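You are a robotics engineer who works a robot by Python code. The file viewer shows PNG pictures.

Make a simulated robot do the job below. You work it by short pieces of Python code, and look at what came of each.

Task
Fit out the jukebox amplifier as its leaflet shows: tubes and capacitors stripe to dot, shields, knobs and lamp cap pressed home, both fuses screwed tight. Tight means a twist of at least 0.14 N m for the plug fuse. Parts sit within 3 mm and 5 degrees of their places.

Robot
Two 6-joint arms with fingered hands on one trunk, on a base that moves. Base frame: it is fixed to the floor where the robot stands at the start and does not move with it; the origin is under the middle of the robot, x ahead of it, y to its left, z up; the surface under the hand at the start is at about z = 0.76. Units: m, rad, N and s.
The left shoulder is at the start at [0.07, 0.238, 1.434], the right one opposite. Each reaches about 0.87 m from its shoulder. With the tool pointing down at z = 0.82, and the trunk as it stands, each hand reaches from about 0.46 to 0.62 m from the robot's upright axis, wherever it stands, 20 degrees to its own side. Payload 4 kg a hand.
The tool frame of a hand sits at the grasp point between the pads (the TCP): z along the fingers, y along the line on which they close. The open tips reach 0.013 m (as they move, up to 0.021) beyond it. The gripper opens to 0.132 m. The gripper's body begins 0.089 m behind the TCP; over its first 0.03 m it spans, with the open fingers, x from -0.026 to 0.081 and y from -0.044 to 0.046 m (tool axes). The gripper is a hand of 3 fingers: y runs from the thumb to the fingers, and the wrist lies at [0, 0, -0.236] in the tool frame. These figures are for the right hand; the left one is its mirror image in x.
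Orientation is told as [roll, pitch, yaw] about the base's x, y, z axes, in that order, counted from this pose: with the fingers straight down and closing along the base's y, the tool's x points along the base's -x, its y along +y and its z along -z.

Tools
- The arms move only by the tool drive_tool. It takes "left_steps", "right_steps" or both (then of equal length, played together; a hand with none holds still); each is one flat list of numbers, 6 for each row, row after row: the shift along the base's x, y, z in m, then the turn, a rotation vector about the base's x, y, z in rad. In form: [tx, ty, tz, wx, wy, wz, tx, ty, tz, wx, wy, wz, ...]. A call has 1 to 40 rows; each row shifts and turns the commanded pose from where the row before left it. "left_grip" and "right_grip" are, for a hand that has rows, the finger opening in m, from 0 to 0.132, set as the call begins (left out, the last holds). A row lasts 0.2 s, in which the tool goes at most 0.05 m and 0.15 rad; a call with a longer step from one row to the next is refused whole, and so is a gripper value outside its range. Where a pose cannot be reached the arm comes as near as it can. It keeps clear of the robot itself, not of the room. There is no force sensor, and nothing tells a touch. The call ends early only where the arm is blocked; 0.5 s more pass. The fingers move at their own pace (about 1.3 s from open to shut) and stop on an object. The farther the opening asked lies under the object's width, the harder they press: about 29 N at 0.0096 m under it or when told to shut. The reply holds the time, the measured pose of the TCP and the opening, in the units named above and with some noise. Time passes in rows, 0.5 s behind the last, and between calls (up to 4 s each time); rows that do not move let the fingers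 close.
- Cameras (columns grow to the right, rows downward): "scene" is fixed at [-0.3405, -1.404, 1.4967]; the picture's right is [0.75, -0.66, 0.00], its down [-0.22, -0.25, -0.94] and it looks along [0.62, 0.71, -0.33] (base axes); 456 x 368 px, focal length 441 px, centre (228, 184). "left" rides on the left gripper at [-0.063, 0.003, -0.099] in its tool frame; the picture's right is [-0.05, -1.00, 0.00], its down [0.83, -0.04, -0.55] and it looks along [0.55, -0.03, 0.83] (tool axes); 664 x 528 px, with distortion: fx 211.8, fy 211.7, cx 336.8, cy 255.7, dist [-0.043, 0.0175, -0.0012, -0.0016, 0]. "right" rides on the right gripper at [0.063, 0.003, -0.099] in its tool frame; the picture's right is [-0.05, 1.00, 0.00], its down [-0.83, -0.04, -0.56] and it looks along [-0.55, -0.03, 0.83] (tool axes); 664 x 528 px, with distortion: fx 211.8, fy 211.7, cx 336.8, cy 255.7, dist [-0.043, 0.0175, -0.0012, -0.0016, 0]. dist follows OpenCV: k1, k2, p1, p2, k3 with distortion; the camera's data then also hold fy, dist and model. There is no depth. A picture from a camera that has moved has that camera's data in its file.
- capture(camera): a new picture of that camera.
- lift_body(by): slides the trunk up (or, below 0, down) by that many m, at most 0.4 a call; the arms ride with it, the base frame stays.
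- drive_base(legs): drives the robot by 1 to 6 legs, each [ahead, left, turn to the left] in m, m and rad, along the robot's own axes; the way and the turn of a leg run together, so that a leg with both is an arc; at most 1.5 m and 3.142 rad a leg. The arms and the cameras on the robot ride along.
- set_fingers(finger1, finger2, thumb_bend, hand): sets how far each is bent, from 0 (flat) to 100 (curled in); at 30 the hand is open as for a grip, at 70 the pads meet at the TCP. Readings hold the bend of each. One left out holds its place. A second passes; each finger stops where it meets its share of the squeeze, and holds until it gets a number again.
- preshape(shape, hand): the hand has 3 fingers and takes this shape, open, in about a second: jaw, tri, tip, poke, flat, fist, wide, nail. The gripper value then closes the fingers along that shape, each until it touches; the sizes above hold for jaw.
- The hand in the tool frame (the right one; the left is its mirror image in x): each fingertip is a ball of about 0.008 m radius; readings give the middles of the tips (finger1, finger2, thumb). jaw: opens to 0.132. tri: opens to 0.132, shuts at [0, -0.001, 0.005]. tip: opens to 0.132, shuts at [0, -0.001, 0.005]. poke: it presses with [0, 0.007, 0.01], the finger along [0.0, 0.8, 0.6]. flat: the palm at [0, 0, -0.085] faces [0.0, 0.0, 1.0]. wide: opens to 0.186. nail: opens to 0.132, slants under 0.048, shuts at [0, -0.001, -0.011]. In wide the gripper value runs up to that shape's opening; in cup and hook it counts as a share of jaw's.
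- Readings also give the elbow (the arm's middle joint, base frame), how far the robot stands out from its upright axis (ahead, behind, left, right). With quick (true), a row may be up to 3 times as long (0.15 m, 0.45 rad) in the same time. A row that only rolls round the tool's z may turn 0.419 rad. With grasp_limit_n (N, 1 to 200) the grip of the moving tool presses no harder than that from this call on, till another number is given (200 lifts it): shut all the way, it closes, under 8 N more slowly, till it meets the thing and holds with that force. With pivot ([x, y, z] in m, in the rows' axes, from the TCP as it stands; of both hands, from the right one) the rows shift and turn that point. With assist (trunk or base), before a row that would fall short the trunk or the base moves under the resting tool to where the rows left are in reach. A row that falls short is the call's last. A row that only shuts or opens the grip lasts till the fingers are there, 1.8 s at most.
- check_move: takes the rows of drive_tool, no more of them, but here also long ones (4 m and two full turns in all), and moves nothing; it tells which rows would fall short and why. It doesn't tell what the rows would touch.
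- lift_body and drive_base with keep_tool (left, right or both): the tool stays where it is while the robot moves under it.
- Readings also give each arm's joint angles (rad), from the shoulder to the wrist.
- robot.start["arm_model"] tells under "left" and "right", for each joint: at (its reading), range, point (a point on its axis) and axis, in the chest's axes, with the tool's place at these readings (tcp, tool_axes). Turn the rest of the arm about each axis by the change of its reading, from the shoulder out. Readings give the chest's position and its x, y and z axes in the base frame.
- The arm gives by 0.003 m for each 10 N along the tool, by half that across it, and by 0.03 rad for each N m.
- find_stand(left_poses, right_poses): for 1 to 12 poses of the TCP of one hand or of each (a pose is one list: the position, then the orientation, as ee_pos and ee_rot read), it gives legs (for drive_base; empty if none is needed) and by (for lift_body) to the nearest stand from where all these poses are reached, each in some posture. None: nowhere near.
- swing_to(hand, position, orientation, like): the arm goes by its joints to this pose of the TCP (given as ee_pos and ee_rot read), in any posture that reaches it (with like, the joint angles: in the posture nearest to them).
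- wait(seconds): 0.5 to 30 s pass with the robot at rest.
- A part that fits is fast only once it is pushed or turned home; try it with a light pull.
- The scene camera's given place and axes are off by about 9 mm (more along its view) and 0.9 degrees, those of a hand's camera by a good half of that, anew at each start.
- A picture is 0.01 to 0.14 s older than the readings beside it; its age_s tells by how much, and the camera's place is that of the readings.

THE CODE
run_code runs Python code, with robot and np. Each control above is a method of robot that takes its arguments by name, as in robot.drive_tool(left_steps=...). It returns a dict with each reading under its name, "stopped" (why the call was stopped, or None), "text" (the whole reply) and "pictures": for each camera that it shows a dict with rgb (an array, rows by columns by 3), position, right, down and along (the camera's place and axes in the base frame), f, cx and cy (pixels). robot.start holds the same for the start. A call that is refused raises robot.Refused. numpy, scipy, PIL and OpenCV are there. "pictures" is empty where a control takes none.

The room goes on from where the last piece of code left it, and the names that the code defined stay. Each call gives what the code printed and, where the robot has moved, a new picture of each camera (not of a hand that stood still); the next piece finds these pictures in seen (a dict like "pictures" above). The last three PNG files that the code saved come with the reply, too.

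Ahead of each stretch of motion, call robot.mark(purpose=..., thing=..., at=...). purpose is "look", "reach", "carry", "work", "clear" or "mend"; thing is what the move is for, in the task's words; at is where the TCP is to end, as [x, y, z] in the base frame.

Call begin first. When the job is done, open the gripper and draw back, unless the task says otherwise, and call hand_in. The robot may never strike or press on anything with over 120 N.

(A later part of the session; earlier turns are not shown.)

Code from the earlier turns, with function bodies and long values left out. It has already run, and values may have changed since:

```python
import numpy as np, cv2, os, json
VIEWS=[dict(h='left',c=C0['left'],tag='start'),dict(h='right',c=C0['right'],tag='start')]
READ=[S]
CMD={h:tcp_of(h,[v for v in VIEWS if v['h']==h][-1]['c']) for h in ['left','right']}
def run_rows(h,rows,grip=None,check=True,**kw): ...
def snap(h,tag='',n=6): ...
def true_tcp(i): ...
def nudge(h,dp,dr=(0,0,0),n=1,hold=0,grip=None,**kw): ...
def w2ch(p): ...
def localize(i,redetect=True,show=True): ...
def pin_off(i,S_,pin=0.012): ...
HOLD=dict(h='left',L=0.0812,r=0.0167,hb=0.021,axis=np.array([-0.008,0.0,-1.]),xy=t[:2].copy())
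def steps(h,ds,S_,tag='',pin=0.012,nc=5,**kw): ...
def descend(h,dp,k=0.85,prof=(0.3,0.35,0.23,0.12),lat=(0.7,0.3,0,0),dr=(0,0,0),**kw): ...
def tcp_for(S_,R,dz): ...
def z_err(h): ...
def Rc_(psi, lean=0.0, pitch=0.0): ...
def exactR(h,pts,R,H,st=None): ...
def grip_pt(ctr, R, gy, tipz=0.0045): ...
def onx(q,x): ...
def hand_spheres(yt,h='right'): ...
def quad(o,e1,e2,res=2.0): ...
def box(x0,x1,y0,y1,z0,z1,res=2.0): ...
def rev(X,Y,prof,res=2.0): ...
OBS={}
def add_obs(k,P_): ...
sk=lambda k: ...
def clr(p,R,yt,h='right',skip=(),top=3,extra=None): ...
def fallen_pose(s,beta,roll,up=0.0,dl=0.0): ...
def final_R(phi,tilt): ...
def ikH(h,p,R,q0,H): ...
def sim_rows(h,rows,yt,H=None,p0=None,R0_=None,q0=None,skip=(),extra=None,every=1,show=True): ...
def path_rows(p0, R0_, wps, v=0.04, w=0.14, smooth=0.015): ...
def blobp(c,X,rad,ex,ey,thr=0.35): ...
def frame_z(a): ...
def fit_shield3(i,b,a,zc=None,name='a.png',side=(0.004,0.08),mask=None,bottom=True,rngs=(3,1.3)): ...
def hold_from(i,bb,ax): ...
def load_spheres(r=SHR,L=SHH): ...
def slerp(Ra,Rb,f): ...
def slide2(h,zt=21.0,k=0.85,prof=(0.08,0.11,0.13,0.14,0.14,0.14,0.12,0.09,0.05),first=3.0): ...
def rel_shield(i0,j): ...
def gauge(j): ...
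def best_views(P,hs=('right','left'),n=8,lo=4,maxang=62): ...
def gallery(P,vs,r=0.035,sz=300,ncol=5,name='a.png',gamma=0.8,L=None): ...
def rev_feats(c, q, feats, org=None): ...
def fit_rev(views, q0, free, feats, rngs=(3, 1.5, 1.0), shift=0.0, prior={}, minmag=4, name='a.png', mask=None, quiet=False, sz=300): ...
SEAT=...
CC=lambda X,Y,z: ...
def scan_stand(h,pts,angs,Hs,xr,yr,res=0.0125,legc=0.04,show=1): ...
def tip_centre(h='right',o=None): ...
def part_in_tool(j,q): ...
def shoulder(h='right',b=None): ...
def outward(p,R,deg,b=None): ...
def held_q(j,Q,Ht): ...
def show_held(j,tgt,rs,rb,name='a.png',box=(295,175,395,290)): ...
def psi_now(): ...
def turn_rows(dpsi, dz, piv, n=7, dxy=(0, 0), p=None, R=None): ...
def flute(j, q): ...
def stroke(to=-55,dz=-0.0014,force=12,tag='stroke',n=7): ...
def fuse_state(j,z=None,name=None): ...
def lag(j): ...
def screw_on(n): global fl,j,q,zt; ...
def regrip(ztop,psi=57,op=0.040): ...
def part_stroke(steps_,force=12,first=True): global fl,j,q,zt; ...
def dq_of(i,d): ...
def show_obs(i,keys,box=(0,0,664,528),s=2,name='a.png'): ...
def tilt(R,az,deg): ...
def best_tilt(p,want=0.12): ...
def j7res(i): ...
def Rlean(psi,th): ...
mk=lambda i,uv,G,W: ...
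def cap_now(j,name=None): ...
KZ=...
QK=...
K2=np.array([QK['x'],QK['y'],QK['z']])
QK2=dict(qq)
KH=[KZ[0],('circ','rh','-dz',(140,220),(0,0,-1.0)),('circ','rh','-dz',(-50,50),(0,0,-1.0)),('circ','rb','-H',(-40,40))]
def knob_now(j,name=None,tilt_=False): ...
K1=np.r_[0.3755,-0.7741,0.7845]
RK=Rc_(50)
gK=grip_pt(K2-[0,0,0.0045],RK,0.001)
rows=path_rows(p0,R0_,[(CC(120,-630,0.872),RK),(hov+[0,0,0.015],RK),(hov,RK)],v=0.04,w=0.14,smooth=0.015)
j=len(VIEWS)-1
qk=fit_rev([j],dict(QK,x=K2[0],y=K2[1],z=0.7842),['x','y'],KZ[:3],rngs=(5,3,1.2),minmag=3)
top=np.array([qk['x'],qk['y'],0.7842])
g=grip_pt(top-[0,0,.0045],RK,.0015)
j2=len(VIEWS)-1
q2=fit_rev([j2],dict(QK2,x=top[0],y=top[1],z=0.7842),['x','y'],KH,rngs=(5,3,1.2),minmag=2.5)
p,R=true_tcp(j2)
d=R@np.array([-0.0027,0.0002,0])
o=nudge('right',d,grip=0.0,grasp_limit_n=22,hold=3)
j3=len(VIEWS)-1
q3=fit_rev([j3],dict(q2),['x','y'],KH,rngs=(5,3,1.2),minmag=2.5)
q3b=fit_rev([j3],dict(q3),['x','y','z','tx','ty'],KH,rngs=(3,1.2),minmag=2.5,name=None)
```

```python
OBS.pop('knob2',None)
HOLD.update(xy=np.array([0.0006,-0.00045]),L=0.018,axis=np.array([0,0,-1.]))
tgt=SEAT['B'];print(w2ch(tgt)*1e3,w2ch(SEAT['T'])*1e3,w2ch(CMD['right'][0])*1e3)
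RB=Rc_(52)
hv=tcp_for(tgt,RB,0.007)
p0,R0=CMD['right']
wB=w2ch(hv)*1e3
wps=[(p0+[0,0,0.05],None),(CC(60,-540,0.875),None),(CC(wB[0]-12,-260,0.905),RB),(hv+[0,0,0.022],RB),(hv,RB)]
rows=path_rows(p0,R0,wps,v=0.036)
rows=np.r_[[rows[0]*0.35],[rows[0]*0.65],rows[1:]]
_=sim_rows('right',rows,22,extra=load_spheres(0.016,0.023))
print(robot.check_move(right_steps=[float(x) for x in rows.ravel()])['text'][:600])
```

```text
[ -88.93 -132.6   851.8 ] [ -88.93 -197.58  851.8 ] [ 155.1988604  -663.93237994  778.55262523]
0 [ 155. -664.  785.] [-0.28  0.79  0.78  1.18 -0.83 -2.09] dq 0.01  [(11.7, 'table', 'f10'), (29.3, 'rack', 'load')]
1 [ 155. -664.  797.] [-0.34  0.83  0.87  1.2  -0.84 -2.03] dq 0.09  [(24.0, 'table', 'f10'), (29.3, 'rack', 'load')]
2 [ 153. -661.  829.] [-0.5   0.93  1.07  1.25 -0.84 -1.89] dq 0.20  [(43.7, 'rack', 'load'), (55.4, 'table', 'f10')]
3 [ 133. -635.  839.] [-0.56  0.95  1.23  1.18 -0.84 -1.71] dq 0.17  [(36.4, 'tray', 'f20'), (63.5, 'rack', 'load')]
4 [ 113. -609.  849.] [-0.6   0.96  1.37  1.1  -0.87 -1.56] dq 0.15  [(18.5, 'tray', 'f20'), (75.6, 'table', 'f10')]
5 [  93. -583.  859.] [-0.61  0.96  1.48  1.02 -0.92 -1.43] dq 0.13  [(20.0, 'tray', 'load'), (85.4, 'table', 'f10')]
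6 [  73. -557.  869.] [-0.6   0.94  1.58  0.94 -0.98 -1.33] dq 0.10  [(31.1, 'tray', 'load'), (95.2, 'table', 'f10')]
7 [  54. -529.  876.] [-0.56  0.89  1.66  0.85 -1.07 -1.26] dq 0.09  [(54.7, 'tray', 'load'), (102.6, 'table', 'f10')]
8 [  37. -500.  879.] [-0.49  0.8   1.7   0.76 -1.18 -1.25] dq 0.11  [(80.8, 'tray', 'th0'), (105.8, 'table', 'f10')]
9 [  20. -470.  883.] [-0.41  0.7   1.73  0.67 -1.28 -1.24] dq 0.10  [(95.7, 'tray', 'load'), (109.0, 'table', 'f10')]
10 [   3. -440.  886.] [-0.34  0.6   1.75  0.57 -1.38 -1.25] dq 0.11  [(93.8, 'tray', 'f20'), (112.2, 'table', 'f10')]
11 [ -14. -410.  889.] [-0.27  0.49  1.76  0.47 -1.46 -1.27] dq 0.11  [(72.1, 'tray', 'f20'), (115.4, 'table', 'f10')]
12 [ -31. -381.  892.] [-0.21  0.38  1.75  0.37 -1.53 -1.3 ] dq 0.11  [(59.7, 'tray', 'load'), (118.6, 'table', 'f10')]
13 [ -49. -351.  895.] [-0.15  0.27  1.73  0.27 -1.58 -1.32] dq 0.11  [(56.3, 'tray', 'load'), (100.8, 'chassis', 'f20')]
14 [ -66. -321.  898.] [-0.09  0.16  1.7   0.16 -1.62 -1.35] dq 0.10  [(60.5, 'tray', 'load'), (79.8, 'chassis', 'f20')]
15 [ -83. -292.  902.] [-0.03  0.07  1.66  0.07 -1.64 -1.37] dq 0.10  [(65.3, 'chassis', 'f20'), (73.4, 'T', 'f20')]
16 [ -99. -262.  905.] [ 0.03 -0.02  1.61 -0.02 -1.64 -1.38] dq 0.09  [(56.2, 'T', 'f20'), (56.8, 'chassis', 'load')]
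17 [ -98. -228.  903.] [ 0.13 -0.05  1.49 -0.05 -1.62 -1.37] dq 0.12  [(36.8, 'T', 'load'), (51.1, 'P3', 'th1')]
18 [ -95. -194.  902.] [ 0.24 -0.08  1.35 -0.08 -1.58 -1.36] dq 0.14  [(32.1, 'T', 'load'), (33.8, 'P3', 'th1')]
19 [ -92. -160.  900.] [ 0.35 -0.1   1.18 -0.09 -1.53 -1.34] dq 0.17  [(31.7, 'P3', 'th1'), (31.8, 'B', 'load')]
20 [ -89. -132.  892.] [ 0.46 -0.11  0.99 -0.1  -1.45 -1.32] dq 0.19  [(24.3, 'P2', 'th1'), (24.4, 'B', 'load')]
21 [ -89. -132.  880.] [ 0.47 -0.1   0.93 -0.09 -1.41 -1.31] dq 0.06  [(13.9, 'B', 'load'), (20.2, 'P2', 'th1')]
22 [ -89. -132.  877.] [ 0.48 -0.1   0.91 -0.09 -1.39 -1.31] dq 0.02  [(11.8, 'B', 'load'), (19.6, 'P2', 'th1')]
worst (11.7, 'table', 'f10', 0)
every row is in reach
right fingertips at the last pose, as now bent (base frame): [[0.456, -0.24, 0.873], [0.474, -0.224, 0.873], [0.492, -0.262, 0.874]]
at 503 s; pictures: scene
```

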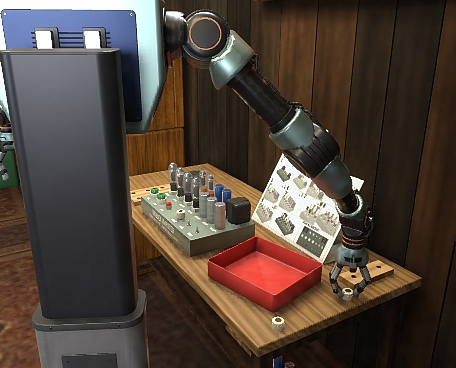

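```python
t=robot.check_move(right_steps=[float(x) for x in np.r_[rows,[[0,0,-0.03,0,0,0]]].ravel()])['text'];print(t[:200])
assert 'every row is in reach' in t
robot.mark(purpose='carry',thing='knob',at=[float(x) for x in tcp_for(tgt,RB,-0.012)])
o=run_rows('right',rows)
c=snap('right','knob2 over B',10);j=len(VIEWS)-1;localize(j)
e,b=pin_off(j,tgt,0);q=knob_now(j,'a.png');print('z_err',z_err('right'))
```

```text
every row is in reach
right fingertips at the last pose, as now bent (base frame): [[0.456, -0.24, 0.843], [0.474, -0.224, 0.843], [0.492, -0.262, 0.844]]
t=508.8 stopped=None w=0.0251 cmd [ 0.4798 -0.2446  0.8768] [0.     0.     0.0349]
   view 242 cam-cmd mm [-0.6 -1.8  0.2] mrad [ 0.8 -3.2 -4.6] | read-cmd mm [-2.  -2.6  0.4]
   loc n=6 rms 0.09 dv [-1.2  0.3  0.7  0.3  0.3  1.8]
   base over socket 7.9 mm, pins off [-1.74 -1.46] mm, tilt [-2.9 -1.1] mrad
   knob top [ -2.45  -0.95 882.74] on axis 879.39 in tool [ 0.72  0.38 -5.03] tips [ 0.6  0.6 21.5]
z_err 0.0009119463958452423
at 509 s; pictures: scene, right, a.png
```

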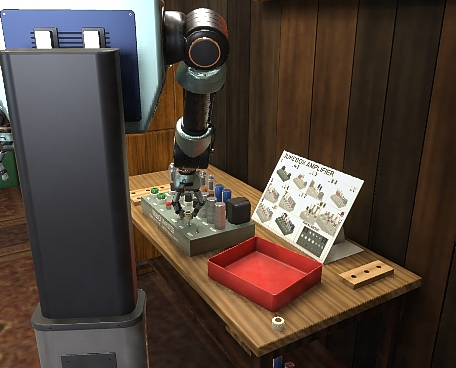

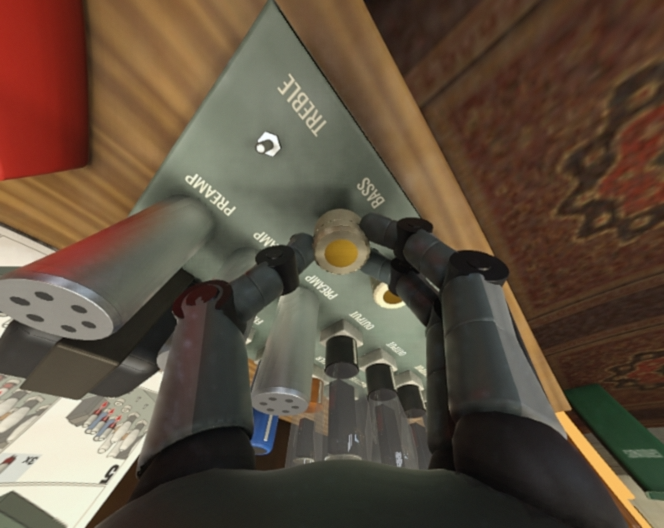

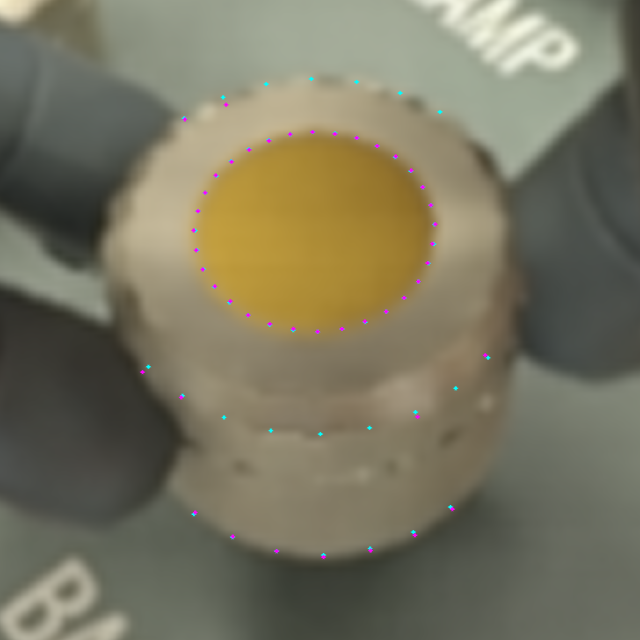

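```python
HOLD['xy']=np.array([0.0007,0.00035])
e,b=pin_off(j,tgt,0)
e,b=steps('right',[[-e[0]*850,-e[1]*850,-3.2],[0,0,-2.4]],tgt,pin=0,nc=10)
j=len(VIEWS)-1;q=knob_now(j,'a.png');print('z_err',z_err('right'))
```

```text
base over socket 7.9 mm, pins off [-2.35 -0.93] mm, tilt [-2.9 -1.1] mrad
t=509.7 stopped=None w=0.0251 cmd [ 0.4817 -0.2438  0.8712] [0.     0.     0.0349]
   view 243 cam-cmd mm [-0.3 -1.   2.7] mrad [ 3.3 -1.3 -2.1] | read-cmd mm [-1.6 -0.8  2.1]
   loc n=6 rms 0.07 dv [-0.7 -0.2 -1.4 -0.8  0.7 -0.3]
   moved [ 2.78  1.06 -5.24] [1.4 2.3 0.3] true-cmd [-1.01 -1.21  1.27] [ 2.5 -0.6 -2.4]
   base over socket 2.7 mm, pins off [0.39 0.16] mm, tilt [-0.6 -2.5] mrad
   knob top [  0.19   0.04 877.64] on axis 877.95 in tool [ 0.87  0.43 -5.17] tips [ 0.6  0.6 21.5]
z_err 0.0012715392273420223
at 510 s; pictures: scene, right, a.png
```

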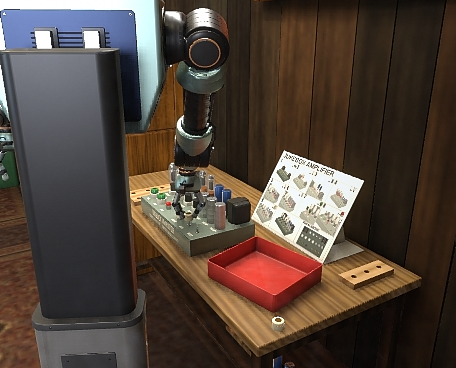

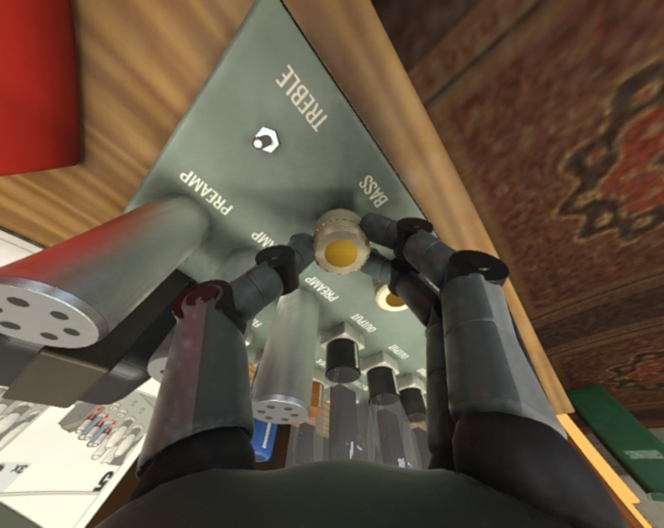

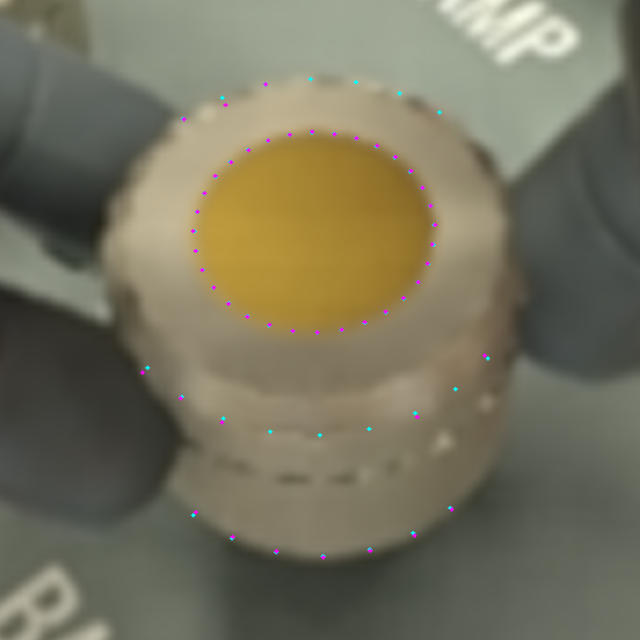

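```python
e,b=steps('right',[[0,0,-2.2],[0,0,-2.4],[0,0,-2.4]],tgt,pin=0,nc=10)
j=len(VIEWS)-1;q=knob_now(j,'a.png');print('z_err',z_err('right'))
```

```text
t=510.6 stopped=None w=0.0251 cmd [ 0.4817 -0.2438  0.8642] [0.     0.     0.0349]
   view 244 cam-cmd mm [-1.3 -1.3  2.5] mrad [ 1.6 -1.3 -2.2] | read-cmd mm [-0.7 -2.   2.3]
   loc n=6 rms 0.08 dv [-0.2  0.5 -0.5  0.3  0.4 -0.2]
   moved [-0.51  0.46 -6.27] [-0.7 -0.3  0.1] true-cmd [-1.51 -0.74  2.  ] [ 1.8 -0.8 -2.4]
   base over socket -3.6 mm, pins off [-0.11  0.61] mm, tilt [-0.8 -1.8] mrad
   knob top [ -0.35   0.46 871.47] on axis 871.49 in tool [ 0.93  0.42 -5.27] tips [ 0.6  0.6 21.5]
z_err 0.0020001146187943464
at 511 s; pictures: scene, right, a.png
```

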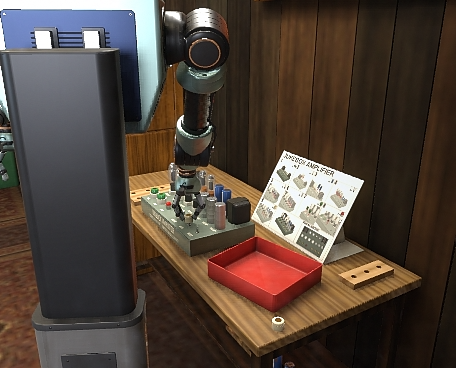

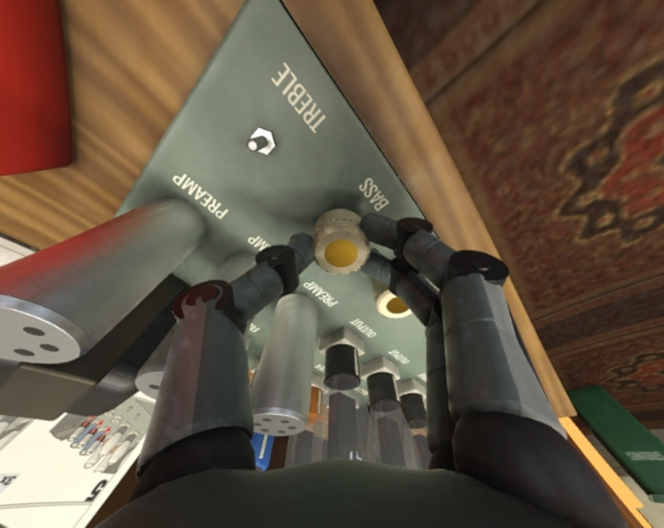

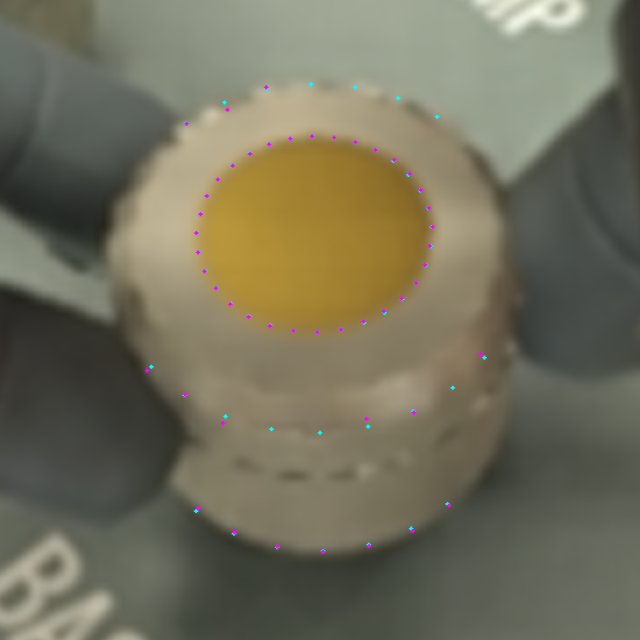

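```python
robot.mark(purpose='work',thing='knob',at=[float(x) for x in CMD['right'][0]-[0,0,0.0135]])
e,b=steps('right',[[0,0,-3],[0,0,-3],[0,0,-3],[0,0,-2.5],[0,0,-2.0]],tgt,pin=0,nc=10)
j=len(VIEWS)-1;q=knob_now(j,'a.png');print('z_err',z_err('right'))
```

```text
t=511.8 stopped=None w=0.0258 cmd [ 0.4817 -0.2438  0.8507] [0.     0.     0.0349]
   view 245 cam-cmd mm [-0.8 -0.9  5.6] mrad [ 4.3 -2.6 -4.7] | read-cmd mm [-2.5 -0.3  4.4]
   loc n=5 rms 0.20 dv [-0.6 -0.2  0.2  0.5  0.5  1.5]
   moved [ 0.18 -0.38 -9.7 ] [ 3.  -1.3 -0.9] true-cmd [-1.33 -1.12  5.8 ] [ 4.8 -2.1 -3.2]
   base over socket -13.3 mm, pins off [0.09 0.28] mm, tilt [-2.1 -4.8] mrad
   knob top [ -0.04  -0.23 862.54] on axis 862.28 in tool [ 1.02  0.11 -6.04] tips [ 0.6  0.6 21.5]
z_err 0.005802912415031836
at 512 s; pictures: scene, right, a.png
```

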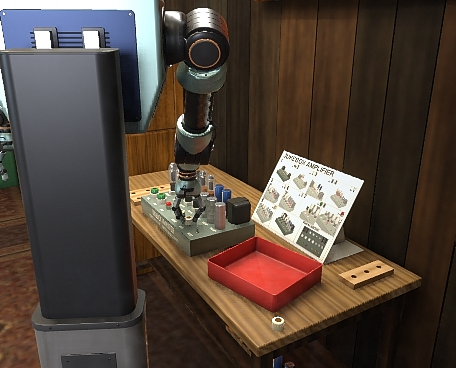

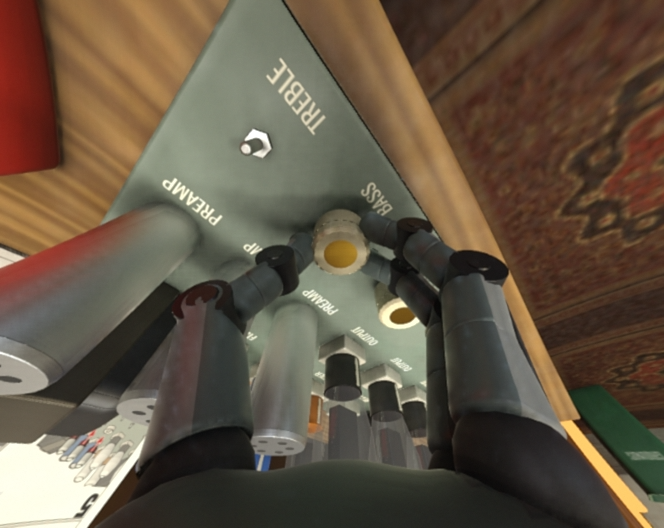

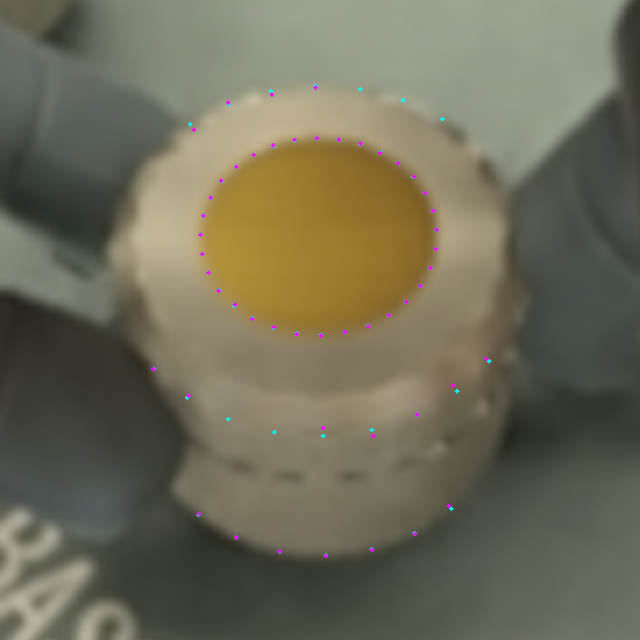

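```python
e,b=steps('right',[[0,0,-2.0]],tgt,pin=0,nc=10)
j=len(VIEWS)-1;q=knob_now(j,'a.png');print('z_err',z_err('right'))
```

```text
t=512.2 stopped=None w=0.0259 cmd [ 0.4817 -0.2438  0.8487] [0.     0.     0.0349]
   view 246 cam-cmd mm [-0.6 -0.9  7.3] mrad [ 4. -3. -5.] | read-cmd mm [-2.3 -0.2  6. ]
   loc n=5 rms 0.21 dv [-0.6 -0.  -0.   0.4  0.6  1.7]
   moved [ 0.13  0.19 -0.54] [-0.5 -0.3 -0.1] true-cmd [-1.21 -0.93  7.26] [ 4.3 -2.4 -3.3]
   base over socket -13.8 mm, pins off [0.22 0.47] mm, tilt [-2.4 -4.3] mrad
   knob top [  0.    -0.23 862.54] on axis 862.33 in tool [ 1.21  0.02 -6.59] tips [-1.3  0.4 21.3]
z_err 0.007261715224313736
at 512 s; pictures: scene, a.png
```

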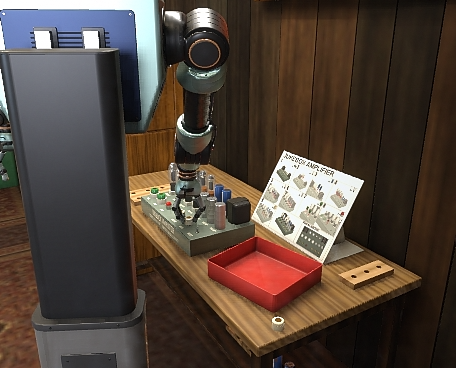

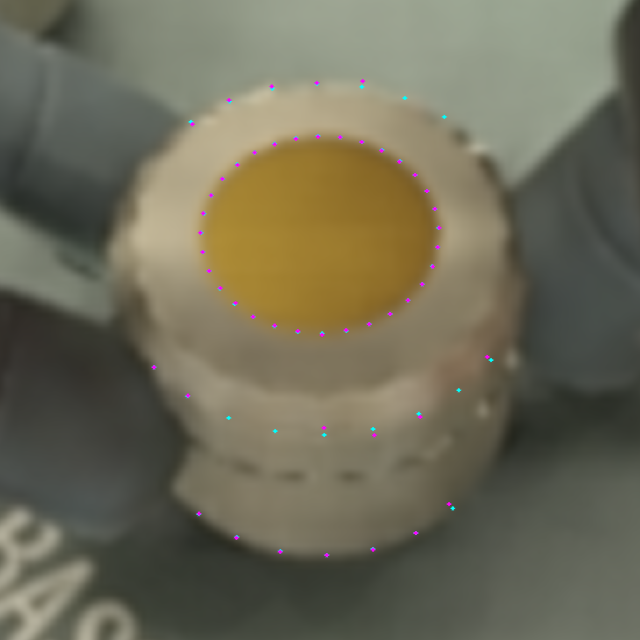

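```python
robot.mark(purpose='clear',thing='knob',at=[float(x) for x in CMD['right'][0]+[0,0,0.006]])
o=nudge('right',[0,0,0.006],grip=0.044,hold=2)
c=snap('right','knob B free',10);j=len(VIEWS)-1;localize(j)
q=knob_now(j,'a.png',tilt_=True);print('z_err',z_err('right'))
# volume knob in the same view for comparison
qv=fit_rev([j],dict(QK2,x=SEAT['V'][0],y=SEAT['V'][1],z=0.8621),['z'],KH[:1],rngs=(3,1.5),name='b.png')
```

```text
t=513.2 stopped=None w=0.0438 cmd [ 0.4817 -0.2438  0.8547] [0.     0.     0.0349]
   view 247 cam-cmd mm [-1.5 -2.7  1.1] mrad [ 1.  -0.8 -3. ] | read-cmd mm [-0.9 -2.3  2.5]
   loc n=4 rms 0.10 dv [-0.1  0.6  0.5  0.9 -0.1  0.7]
   x 479.54(0.10) y -245.60(0.09) z 862.48(0.20) tx -0.83(5.19) ty -5.07(6.53) | mad 0.08 [50] 
   knob top [ -0.07  -0.25 862.48] on axis 862.15 in tool [ 0.17  0.61 -6.17] tips [-1.   0.7 30.5]
z_err 0.0016099574940402483
   z 862.12(0.06) | mad 0.11 [32]
at 513 s; pictures: scene, right, a.png, b.png
```

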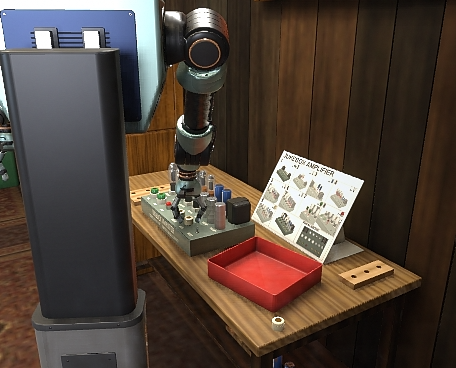

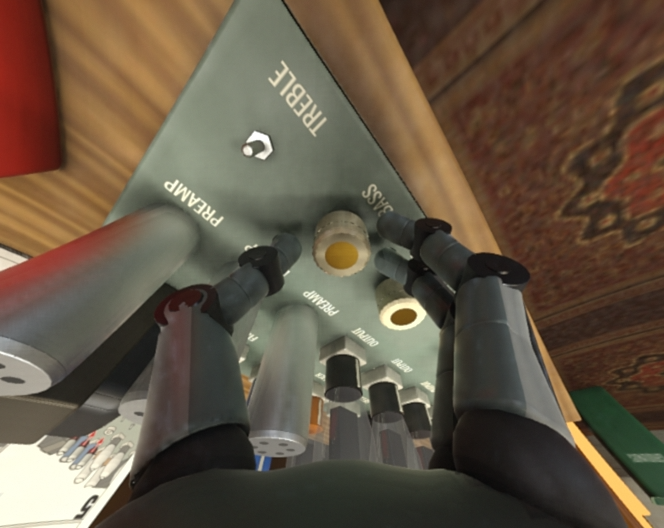

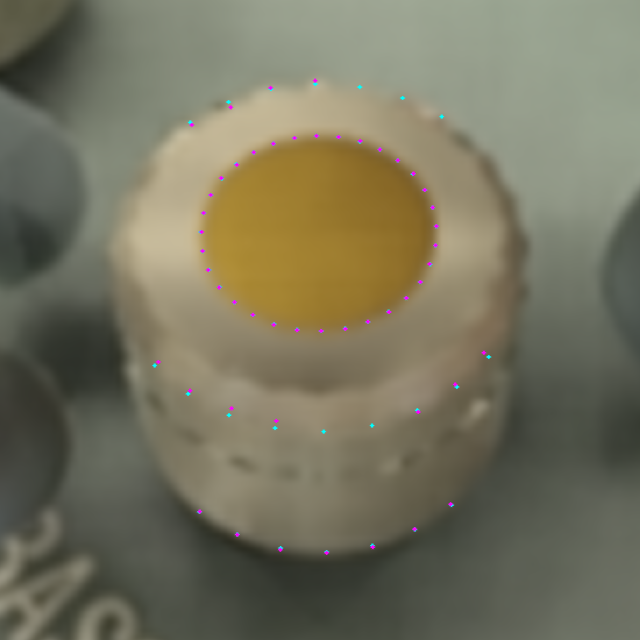

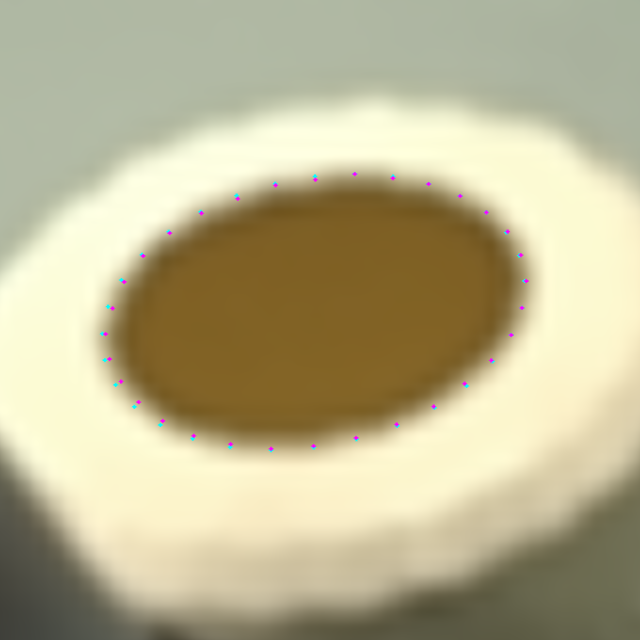

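```python
wB=w2ch(SEAT['B'])*1e3
add_obs('B',rev(wB[0],wB[1],[(16,839),(16,861),(0,862)]))
p0,R0=CMD['right']
RK=Rc_(52)
gK=grip_pt(K1-[0,0,.0045],RK,.001)
print(w2ch(gK)*1e3)
wps=[(p0+[0,0,0.036],None),(CC(-100,-260,0.890),None),(CC(-104,-560,0.858),RK),(CC(-104,-655,0.846),RK),(gK+[0,0,0.044],RK)]
rows=path_rows(p0,R0,wps,v=0.038)
rows=np.r_[[rows[0]*0.35],[rows[0]*0.65],rows[1:]]
_=sim_rows('right',rows,31)
print(robot.check_move(right_steps=[float(x) for x in np.r_[rows,[[0,0,-0.044,0,0,0]]].ravel()])['text'][:600])
H=READ[-1]['chest position'][2]
p=p0.copy()
pts=p0+np.cumsum(rows[:,:3],0);print(exactR('right',pts,RK,H).round(2))
```

```text
[ -99.64359378 -671.30442051  780.        ]
0 [ -87. -131.  862.] [ 0.5  -0.09  0.83 -0.08 -1.34 -1.31] dq 0.03  [(7.4, 'B', 'th0'), (12.9, 'V', 'f20')]
1 [ -87. -131.  875.] [ 0.48 -0.1   0.9  -0.09 -1.39 -1.32] dq 0.07  [(10.1, 'B', 'th0'), (14.6, 'P2', 'th1')]
2 [ -89. -152.  891.] [ 0.38 -0.09  1.11 -0.08 -1.49 -1.34] dq 0.20  [(17.4, 'B', 'f20'), (23.4, 'P3', 'th1')]
3 [ -93. -189.  890.] [ 0.26 -0.07  1.29 -0.07 -1.55 -1.36] dq 0.18  [(23.1, 'B', 'f20'), (23.8, 'P3', 'th1')]
4 [ -97. -225.  890.] [ 0.14 -0.04  1.44 -0.04 -1.58 -1.37] dq 0.15  [(32.1, 'T', 'f20'), (44.8, 'P3', 'th1')]
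5 [-100. -262.  890.] [ 0.03 -0.01  1.57 -0.01 -1.6  -1.38] dq 0.13  [(46.0, 'T', 'f20'), (46.2, 'chassis', 'f20')]
6 [-101. -299.  886.] [-0.07  0.04  1.67  0.04 -1.59 -1.47] dq 0.10  [(53.4, 'chassis', 'f20'), (61.0, 'tray', 'th0')]
7 [-101. -336.  882.] [-0.17  0.1   1.75  0.1  -1.57 -1.54] dq 0.10  [(48.4, 'tray', 'th0'), (79.1, 'chassis', 'f20')]
8 [-101. -372.  878.] [-0.28  0.16  1.82  0.16 -1.54 -1.61] dq 0.10  [(44.7, 'tray', 'f10'), (104.5, 'table', 'f10')]
9 [-102. -409.  874.] [-0.38  0.24  1.88  0.22 -1.49 -1.67] dq 0.10  [(41.0, 'tray', 'f20'), (100.6, 'table', 'f10')]
10 [-102. -446.  870.] [-0.49  0.32  1.92  0.29 -1.42 -1.72] dq 0.11  [(37.1, 'tray', 'f20'), (96.7, 'table', 'f10')]
11 [-103. -483.  866.] [-0.59  0.41  1.95  0.35 -1.33 -1.77] dq 0.11  [(36.6, 'tray', 'f20'), (92.8, 'table', 'f10')]
12 [-103. -519.  862.] [-0.7   0.5   1.96  0.4  -1.22 -1.82] dq 0.11  [(37.2, 'tray', 'th0'), (88.8, 'table', 'f10')]
13 [-104. -556.  858.] [-0.81  0.58  1.97  0.44 -1.11 -1.86] dq 0.12  [(29.0, 'tray', 'th0'), (84.9, 'table', 'f10')]
14 [-104. -593.  854.] [-0.91  0.66  1.95  0.47 -0.98 -1.84] dq 0.12  [(21.4, 'tray', 'th0'), (79.2, 'knob1', 'f10')]
15 [-104. -629.  849.] [-1.01  0.72  1.92  0.49 -0.85 -1.81] dq 0.13  [(16.5, 'tray', 'th0'), (59.1, 'knob1', 'f10')]
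16 [-102. -662.  837.] [-1.06  0.73  1.85  0.51 -0.75 -1.84] dq 0.11  [(32.0, 'tray', 'th0'), (42.6, 'knob1', 'th0')]
17 [-100. -670.  826.] [-1.04  0.7   1.8   0.52 -0.72 -1.89] dq 0.05  [(32.4, 'knob1', 'th0'), (38.4, 'tray', 'th0')]
18 [-100. -671.  824.] [-1.03  0.7   1.79  0.53 -0.72 -1.9 ] dq 0.01  [(30.3, 'knob1', 'th0'), (40.0, 'tray', 'th0')]
worst (7.4, 'B', 'th0', 0)
every row is in reach
right fingertips at the last pose, as now bent (base frame): [[0.344, -0.785, 0.777], [0.347, -0.761, 0.777], [0.404, -0.779, 0.777]]
[0.18 0.17 0.14 0.14 0.18 0.23 0.3  0.39 0.47 0.52 0.54 0.5  0.45 0.34 0.24 0.14 0.09 0.11 0.12]
at 513 s; pictures: scene
```

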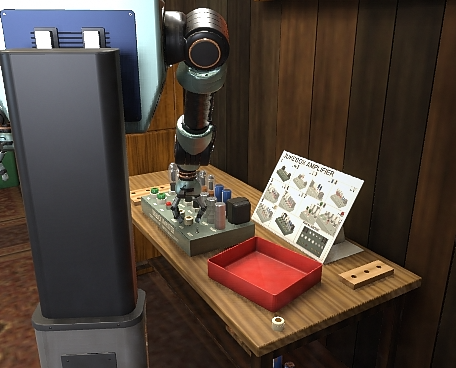

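```python
wps=[(p0+[0,0,0.041],None),(CC(-100,-260,0.893),None),(CC(-104,-560,0.864),RK),(CC(-104,-650,0.851),RK),(gK+[0,0,0.044],RK)]
rows=path_rows(p0,R0,wps,v=0.038)
rows=np.r_[[rows[0]*0.35],[rows[0]*0.65],rows[1:]]
_=sim_rows('right',rows,31,every=2)
robot.mark(purpose='reach',thing='knob',at=[float(x) for x in gK])
o=run_rows('right',rows)
c=snap('right','knob1 hover',8);j=len(VIEWS)-1;localize(j)
qk=fit_rev([j],dict(QK,x=K1[0],y=K1[1],z=0.7842),['x','y'],KZ[:3],rngs=(7,5,3,1.2),minmag=3)
print(true_tcp(j)[0], z_err('right'))
```

```text
0 [ -87. -131.  862.] [ 0.5  -0.09  0.83 -0.08 -1.34 -1.31] dq 0.03  [(7.4, 'B', 'th0'), (12.9, 'V', 'f20')]
2 [ -89. -148.  895.] [ 0.4  -0.09  1.1  -0.09 -1.5  -1.33] dq 0.20  [(22.4, 'B', 'f20'), (26.8, 'P3', 'th1')]
4 [ -96. -222.  894.] [ 0.15 -0.05  1.44 -0.05 -1.59 -1.37] dq 0.15  [(35.2, 'T', 'f20'), (42.8, 'P3', 'th1')]
6 [-100. -296.  889.] [-0.07  0.03  1.67  0.04 -1.61 -1.46] dq 0.10  [(55.0, 'chassis', 'f20'), (65.4, 'tray', 'th0')]
8 [-101. -371.  882.] [-0.27  0.16  1.83  0.16 -1.55 -1.61] dq 0.10  [(48.9, 'tray', 'f10'), (108.8, 'table', 'f10')]
10 [-102. -445.  875.] [-0.49  0.33  1.93  0.29 -1.43 -1.71] dq 0.11  [(41.9, 'tray', 'f20'), (101.6, 'table', 'f10')]
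12 [-103. -519.  868.] [-0.71  0.52  1.98  0.41 -1.23 -1.8 ] dq 0.11  [(41.8, 'tray', 'th0'), (94.4, 'table', 'f10')]
14 [-104. -594.  859.] [-0.93  0.68  1.97  0.47 -0.98 -1.81] dq 0.13  [(26.4, 'tray', 'th0'), (82.6, 'knob1', 'f10')]
16 [-102. -661.  837.] [-1.05  0.73  1.85  0.51 -0.75 -1.84] dq 0.10  [(31.5, 'tray', 'th0'), (42.7, 'knob1', 'th0')]
18 [-100. -671.  824.] [-1.03  0.7   1.79  0.53 -0.72 -1.9 ] dq 0.01  [(30.3, 'knob1', 'th0'), (40.0, 'tray', 'th0')]
worst (7.4, 'B', 'th0', 0)
t=517.9 stopped=None w=0.0451 cmd [ 0.3765 -0.7742  0.824 ] [-0.      0.      0.7351]
   view 248 cam-cmd mm [-1.8 -0.6 -0.7] mrad [-5.5  2.3  1.3] | read-cmd mm [-1.9 -2.4 -0.7]
   no landmarks
   x 377.39(0.09) y -772.05(0.10) | mad 0.30 [25] 
[ 0.37468096 -0.77477708  0.82333572] -0.0006642791903849199
at 518 s; pictures: scene, right, a.png
```

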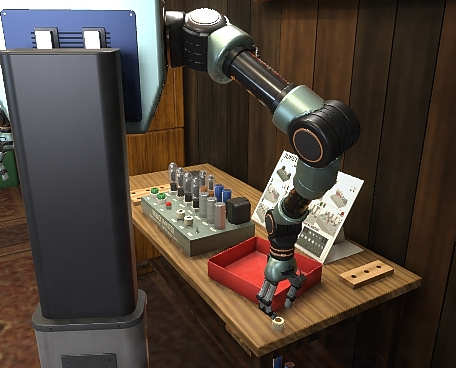

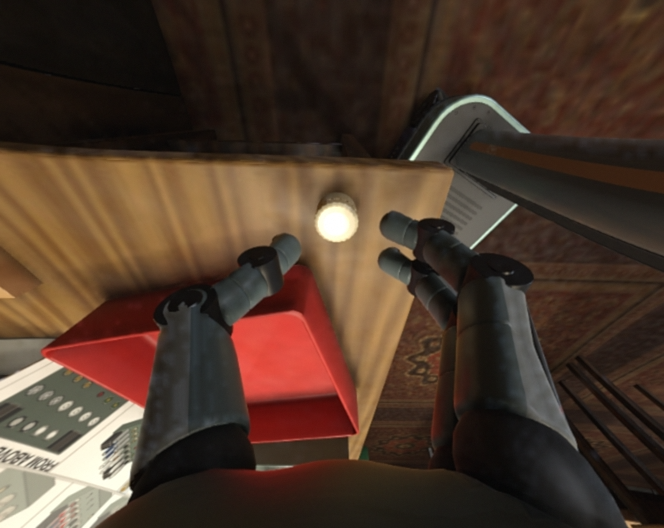

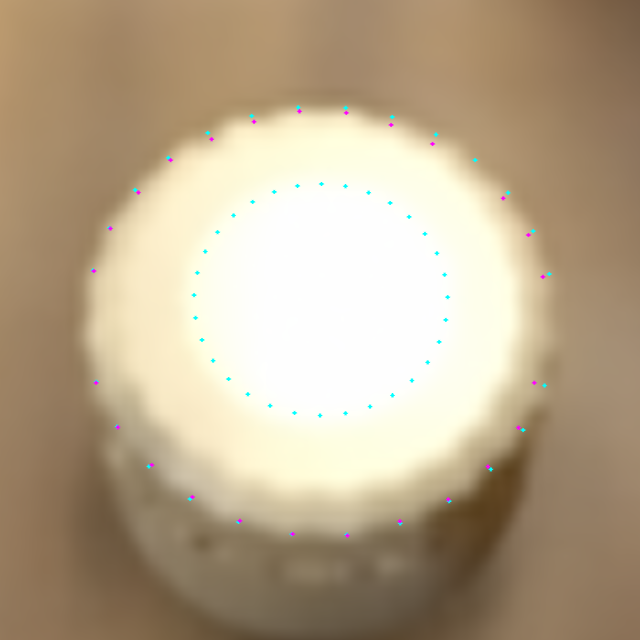

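```python
top=np.array([qk['x'],qk['y'],0.7842])
g=grip_pt(top-[0,0,.0045],RK,.0012)
print((g-true_tcp(j)[0])*1e3)
o=descend('right',g-true_tcp(j)[0],k=0.85)
c=snap('right','knob1 at grip',8);j2=len(VIEWS)-1;localize(j2)
q2=fit_rev([j2],dict(QK2,x=top[0],y=top[1],z=0.7842),['x','y'],KH,rngs=(5,3,1.2),minmag=2.5)
print('in tool',(part_in_tool(j2,q2)*1e3).round(2),'tips',(tip_centre()*1e3).round(1))
```

```text
[  3.90230092   2.61061116 -43.63572081]
t=519.1 stopped=None w=0.0451 cmd [ 0.3798 -0.772   0.7804] [-0.      0.      0.7351]
   view 249 cam-cmd mm [-1.7 -3.   1.5] mrad [-5.3  2.   1.5] | read-cmd mm [-2.3 -2.1  1.9]
   no landmarks
   x 376.90(0.08) y -774.61(0.10) | mad 0.31 [22] 
in tool [-0.21  1.22 -2.34] tips [-0.3  0.7 31.5]
at 519 s; pictures: scene, right, a.png
```

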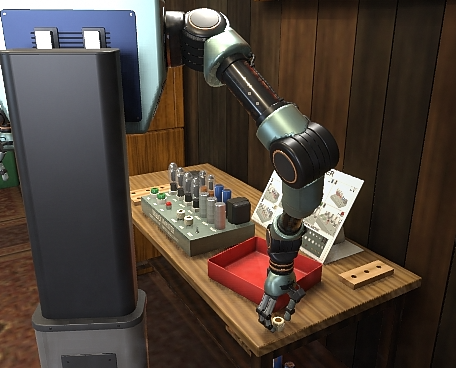

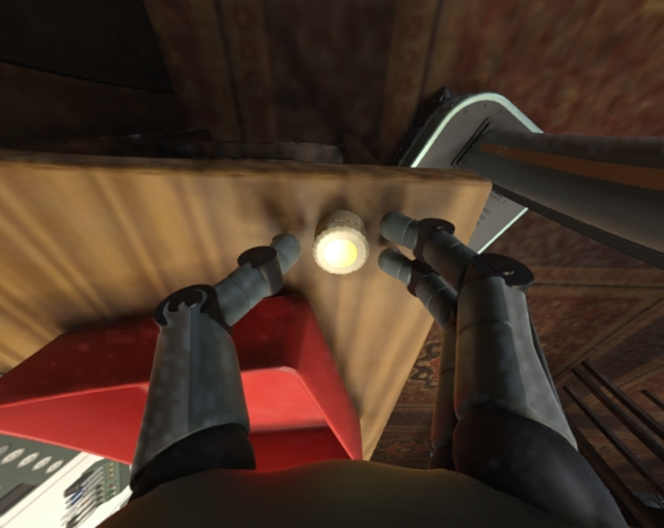

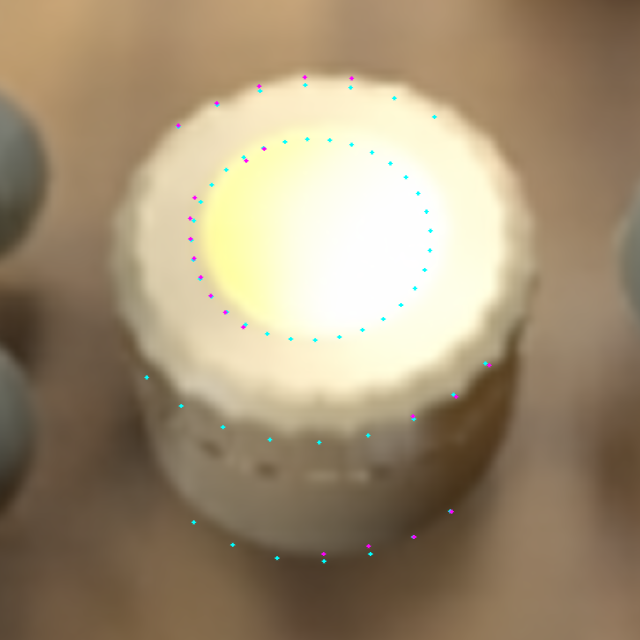

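```python
o=nudge('right',[0,0,-0.0024],grip=0.0,grasp_limit_n=22,hold=3)
c=snap('right','knob1 held',8);j3=len(VIEWS)-1;localize(j3)
KO=[('circ','rh','-dz',(100,260),(0,0,-1.0)),('circ','rh','-dz',(-60,60),(0,0,-1.0)),('circ','rb','-H',(-50,50))]
q3=fit_rev([j3],dict(q2),['x','y'],KO,rngs=(5,3,1.2),minmag=2.5)
print('in tool',(part_in_tool(j3,q3)*1e3).round(2),'tips',(tip_centre()*1e3).round(1))
print(np.round(o['right_fingertips'],4))
```

```text
t=520.4 stopped=None w=0.0273 cmd [ 0.3798 -0.772   0.778 ] [-0.      0.      0.7351]
   view 250 cam-cmd mm [-2.5 -3.9  1.4] mrad [-3.8  2.1  0.8] | read-cmd mm [-2.9 -1.3  1.9]
   no landmarks
   x 377.78(0.06) y -774.91(0.05) | mad 0.15 [31] 
in tool [-1.01 -0.34 -4.86] tips [-2.  -0.3 23.9]
[[ 0.0117  0.0193  0.0052]
 [-0.0116  0.0216  0.0049]
 [ 0.0006 -0.024   0.0046]]
at 520 s; pictures: scene, right, a.png
```

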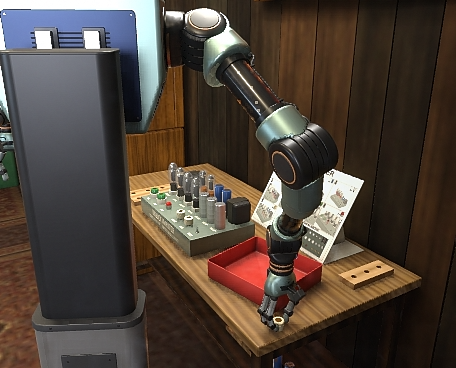

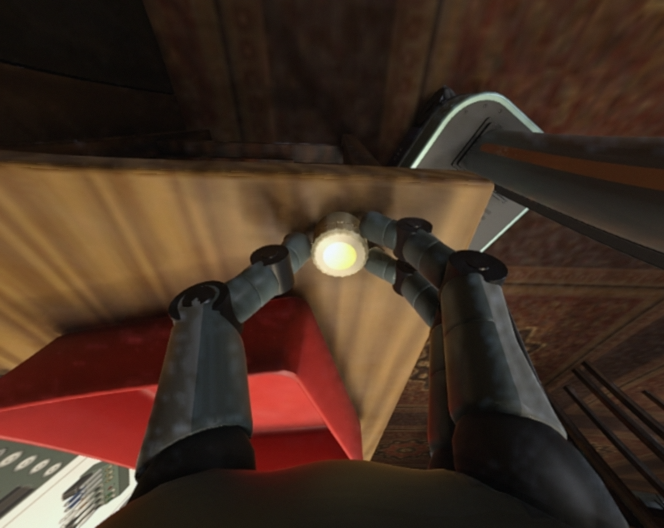

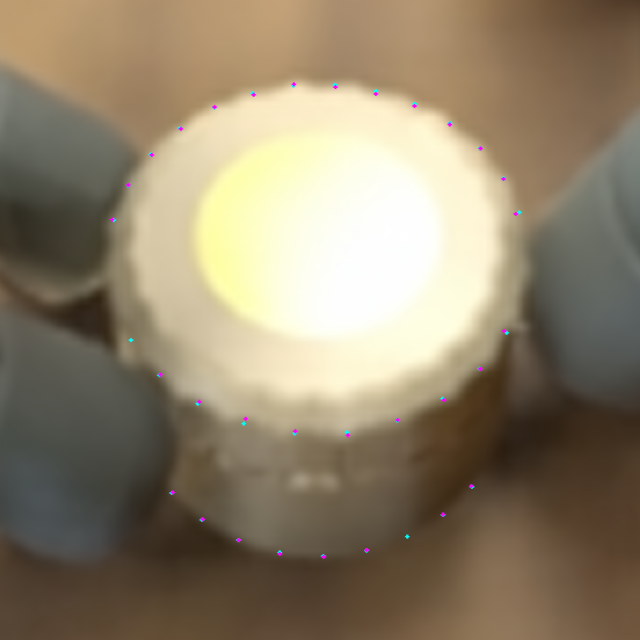

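```python
c=snap('right','knob1 held',8);j3=len(VIEWS)-1;localize(j3)
q3=fit_rev([j3],dict(q3),['x','y'],KO,rngs=(3,1.2),minmag=2.5)
print('in tool',(part_in_tool(j3,q3)*1e3).round(2))
r_=robot.capture(camera='right');print({k:v for k,v in r_.items() if k not in('pictures','text') and 'left' not in k})
OBS.pop('knob1',None)
pt=part_in_tool(j3,q3)
HOLD.update(xy=pt[:2].copy(),L=0.018,axis=np.array([0,0,-1.]))
tgt=SEAT['T'];RT=Rc_(52)
hv=tcp_for(tgt,RT,0.007)
p0,R0=CMD['right']
wps=[(p0+[0,0,0.048],None),(CC(-108,-645,0.858),None),(CC(-106,-540,0.876),None),(CC(-97,-270,0.897),RT),(hv+[0,0,0.018],RT),(hv,RT)]
rows=path_rows(p0,R0,wps,v=0.036)
rows=np.r_[[rows[0]*0.35],[rows[0]*0.65],rows[1:]]
_=sim_rows('right',rows,22,extra=load_spheres(0.016,0.023))
print(robot.check_move(right_steps=[float(x) for x in np.r_[rows,[[0,0,-0.03,0,0,0]]].ravel()])['text'][:600])
pts=p0+np.cumsum(rows[:,:3],0);print(exactR('right',pts,RK,READ[-1]['chest position'][2]).round(2))
```

```text
view 251 cam-cmd mm [-2.5 -3.9  1.4] mrad [-3.8  2.1  0.8] | read-cmd mm [-2.9 -1.3  1.9]
   no landmarks
   x 377.78(0.07) y -774.89(0.06) | mad 0.17 [31] 
in tool [-1.04 -0.34 -4.86]
{'stopped': None, 'taken': ''}
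0 [ -97. -669.  785.] [-0.9   0.57  1.62  0.54 -0.72 -2.07] dq 0.01  [(11.2, 'table', 'f10'), (36.0, 'tray', 'th0')]
1 [ -97. -669.  797.] [-0.94  0.61  1.67  0.54 -0.72 -2.02] dq 0.05  [(23.6, 'table', 'f10'), (36.0, 'tray', 'th0')]
2 [ -98. -665.  830.] [-1.04  0.71  1.82  0.52 -0.74 -1.87] dq 0.15  [(34.3, 'tray', 'load'), (57.0, 'table', 'f10')]
3 [-107. -645.  856.] [-1.07  0.76  1.94  0.48 -0.81 -1.76] dq 0.13  [(31.3, 'tray', 'load'), (82.9, 'table', 'f10')]
4 [-107. -611.  864.] [-0.99  0.72  1.99  0.47 -0.93 -1.77] dq 0.12  [(29.4, 'tray', 'load'), (90.3, 'table', 'f10')]
5 [-107. -577.  870.] [-0.9   0.66  2.01  0.46 -1.05 -1.8 ] dq 0.12  [(31.4, 'tray', 'load'), (96.2, 'table', 'f10')]
6 [-106. -543.  875.] [-0.8   0.59  2.02  0.44 -1.17 -1.85] dq 0.12  [(36.4, 'tray', 'load'), (101.9, 'table', 'f10')]
7 [-105. -508.  878.] [-0.69  0.5   2.01  0.4  -1.28 -1.9 ] dq 0.11  [(39.5, 'tray', 'load'), (105.0, 'table', 'f10')]
8 [-104. -473.  881.] [-0.58  0.41  1.99  0.35 -1.38 -1.95] dq 0.11  [(42.2, 'tray', 'load'), (107.7, 'table', 'f10')]
9 [-103. -439.  884.] [-0.47  0.32  1.95  0.29 -1.46 -1.99] dq 0.11  [(45.1, 'tray', 'load'), (110.4, 'table', 'f10')]
10 [-101. -404.  887.] [-0.37  0.24  1.9   0.22 -1.53 -2.04] dq 0.10  [(49.6, 'tray', 'load'), (113.1, 'table', 'f10')]
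11 [-100. -369.  889.] [-0.27  0.16  1.84  0.16 -1.57 -2.07] dq 0.10  [(50.3, 'tray', 'load'), (115.8, 'table', 'f10')]
12 [ -99. -335.  892.] [-0.17  0.1   1.77  0.1  -1.6  -2.09] dq 0.10  [(53.6, 'tray', 'load'), (92.4, 'chassis', 'load')]
13 [ -98. -300.  895.] [-0.07  0.04  1.69  0.05 -1.62 -2.11] dq 0.10  [(65.9, 'chassis', 'load'), (69.1, 'tray', 'load')]
14 [ -96. -265.  897.] [ 0.03 -0.    1.59 -0.   -1.62 -2.11] dq 0.10  [(47.9, 'P3', 'th1'), (49.6, 'chassis', 'load')]
15 [ -93. -231.  896.] [ 0.13 -0.03  1.46 -0.03 -1.6  -2.11] dq 0.13  [(24.7, 'P3', 'th1'), (29.9, 'T', 'load')]
16 [ -89. -200.  891.] [ 0.23 -0.06  1.32 -0.05 -1.55 -2.1 ] dq 0.14  [(15.5, 'P3', 'th1'), (23.4, 'T', 'load')]
17 [ -89. -199.  880.] [ 0.24 -0.05  1.27 -0.05 -1.52 -2.1 ] dq 0.05  [(10.4, 'P3', 'th1'), (14.0, 'T', 'load')]
18 [ -89. -199.  877.] [ 0.24 -0.05  1.26 -0.05 -1.5  -2.1 ] dq 0.01  [(9.5, 'P3', 'th1'), (11.8, 'T', 'load')]
worst (9.5, 'P3', 'th1', 18)
every row is in reach
right fingertips at the last pose, as now bent (base frame): [[0.446, -0.322, 0.843], [0.445, -0.298, 0.843], [0.49, -0.314, 0.844]]
[0.25 0.22 0.12 0.08 0.16 0.25 0.35 0.45 0.5  0.54 0.48 0.43 0.39 0.31 0.24 0.2  0.16 0.16 0.16]
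at 520 s; pictures: scene, a.png
```

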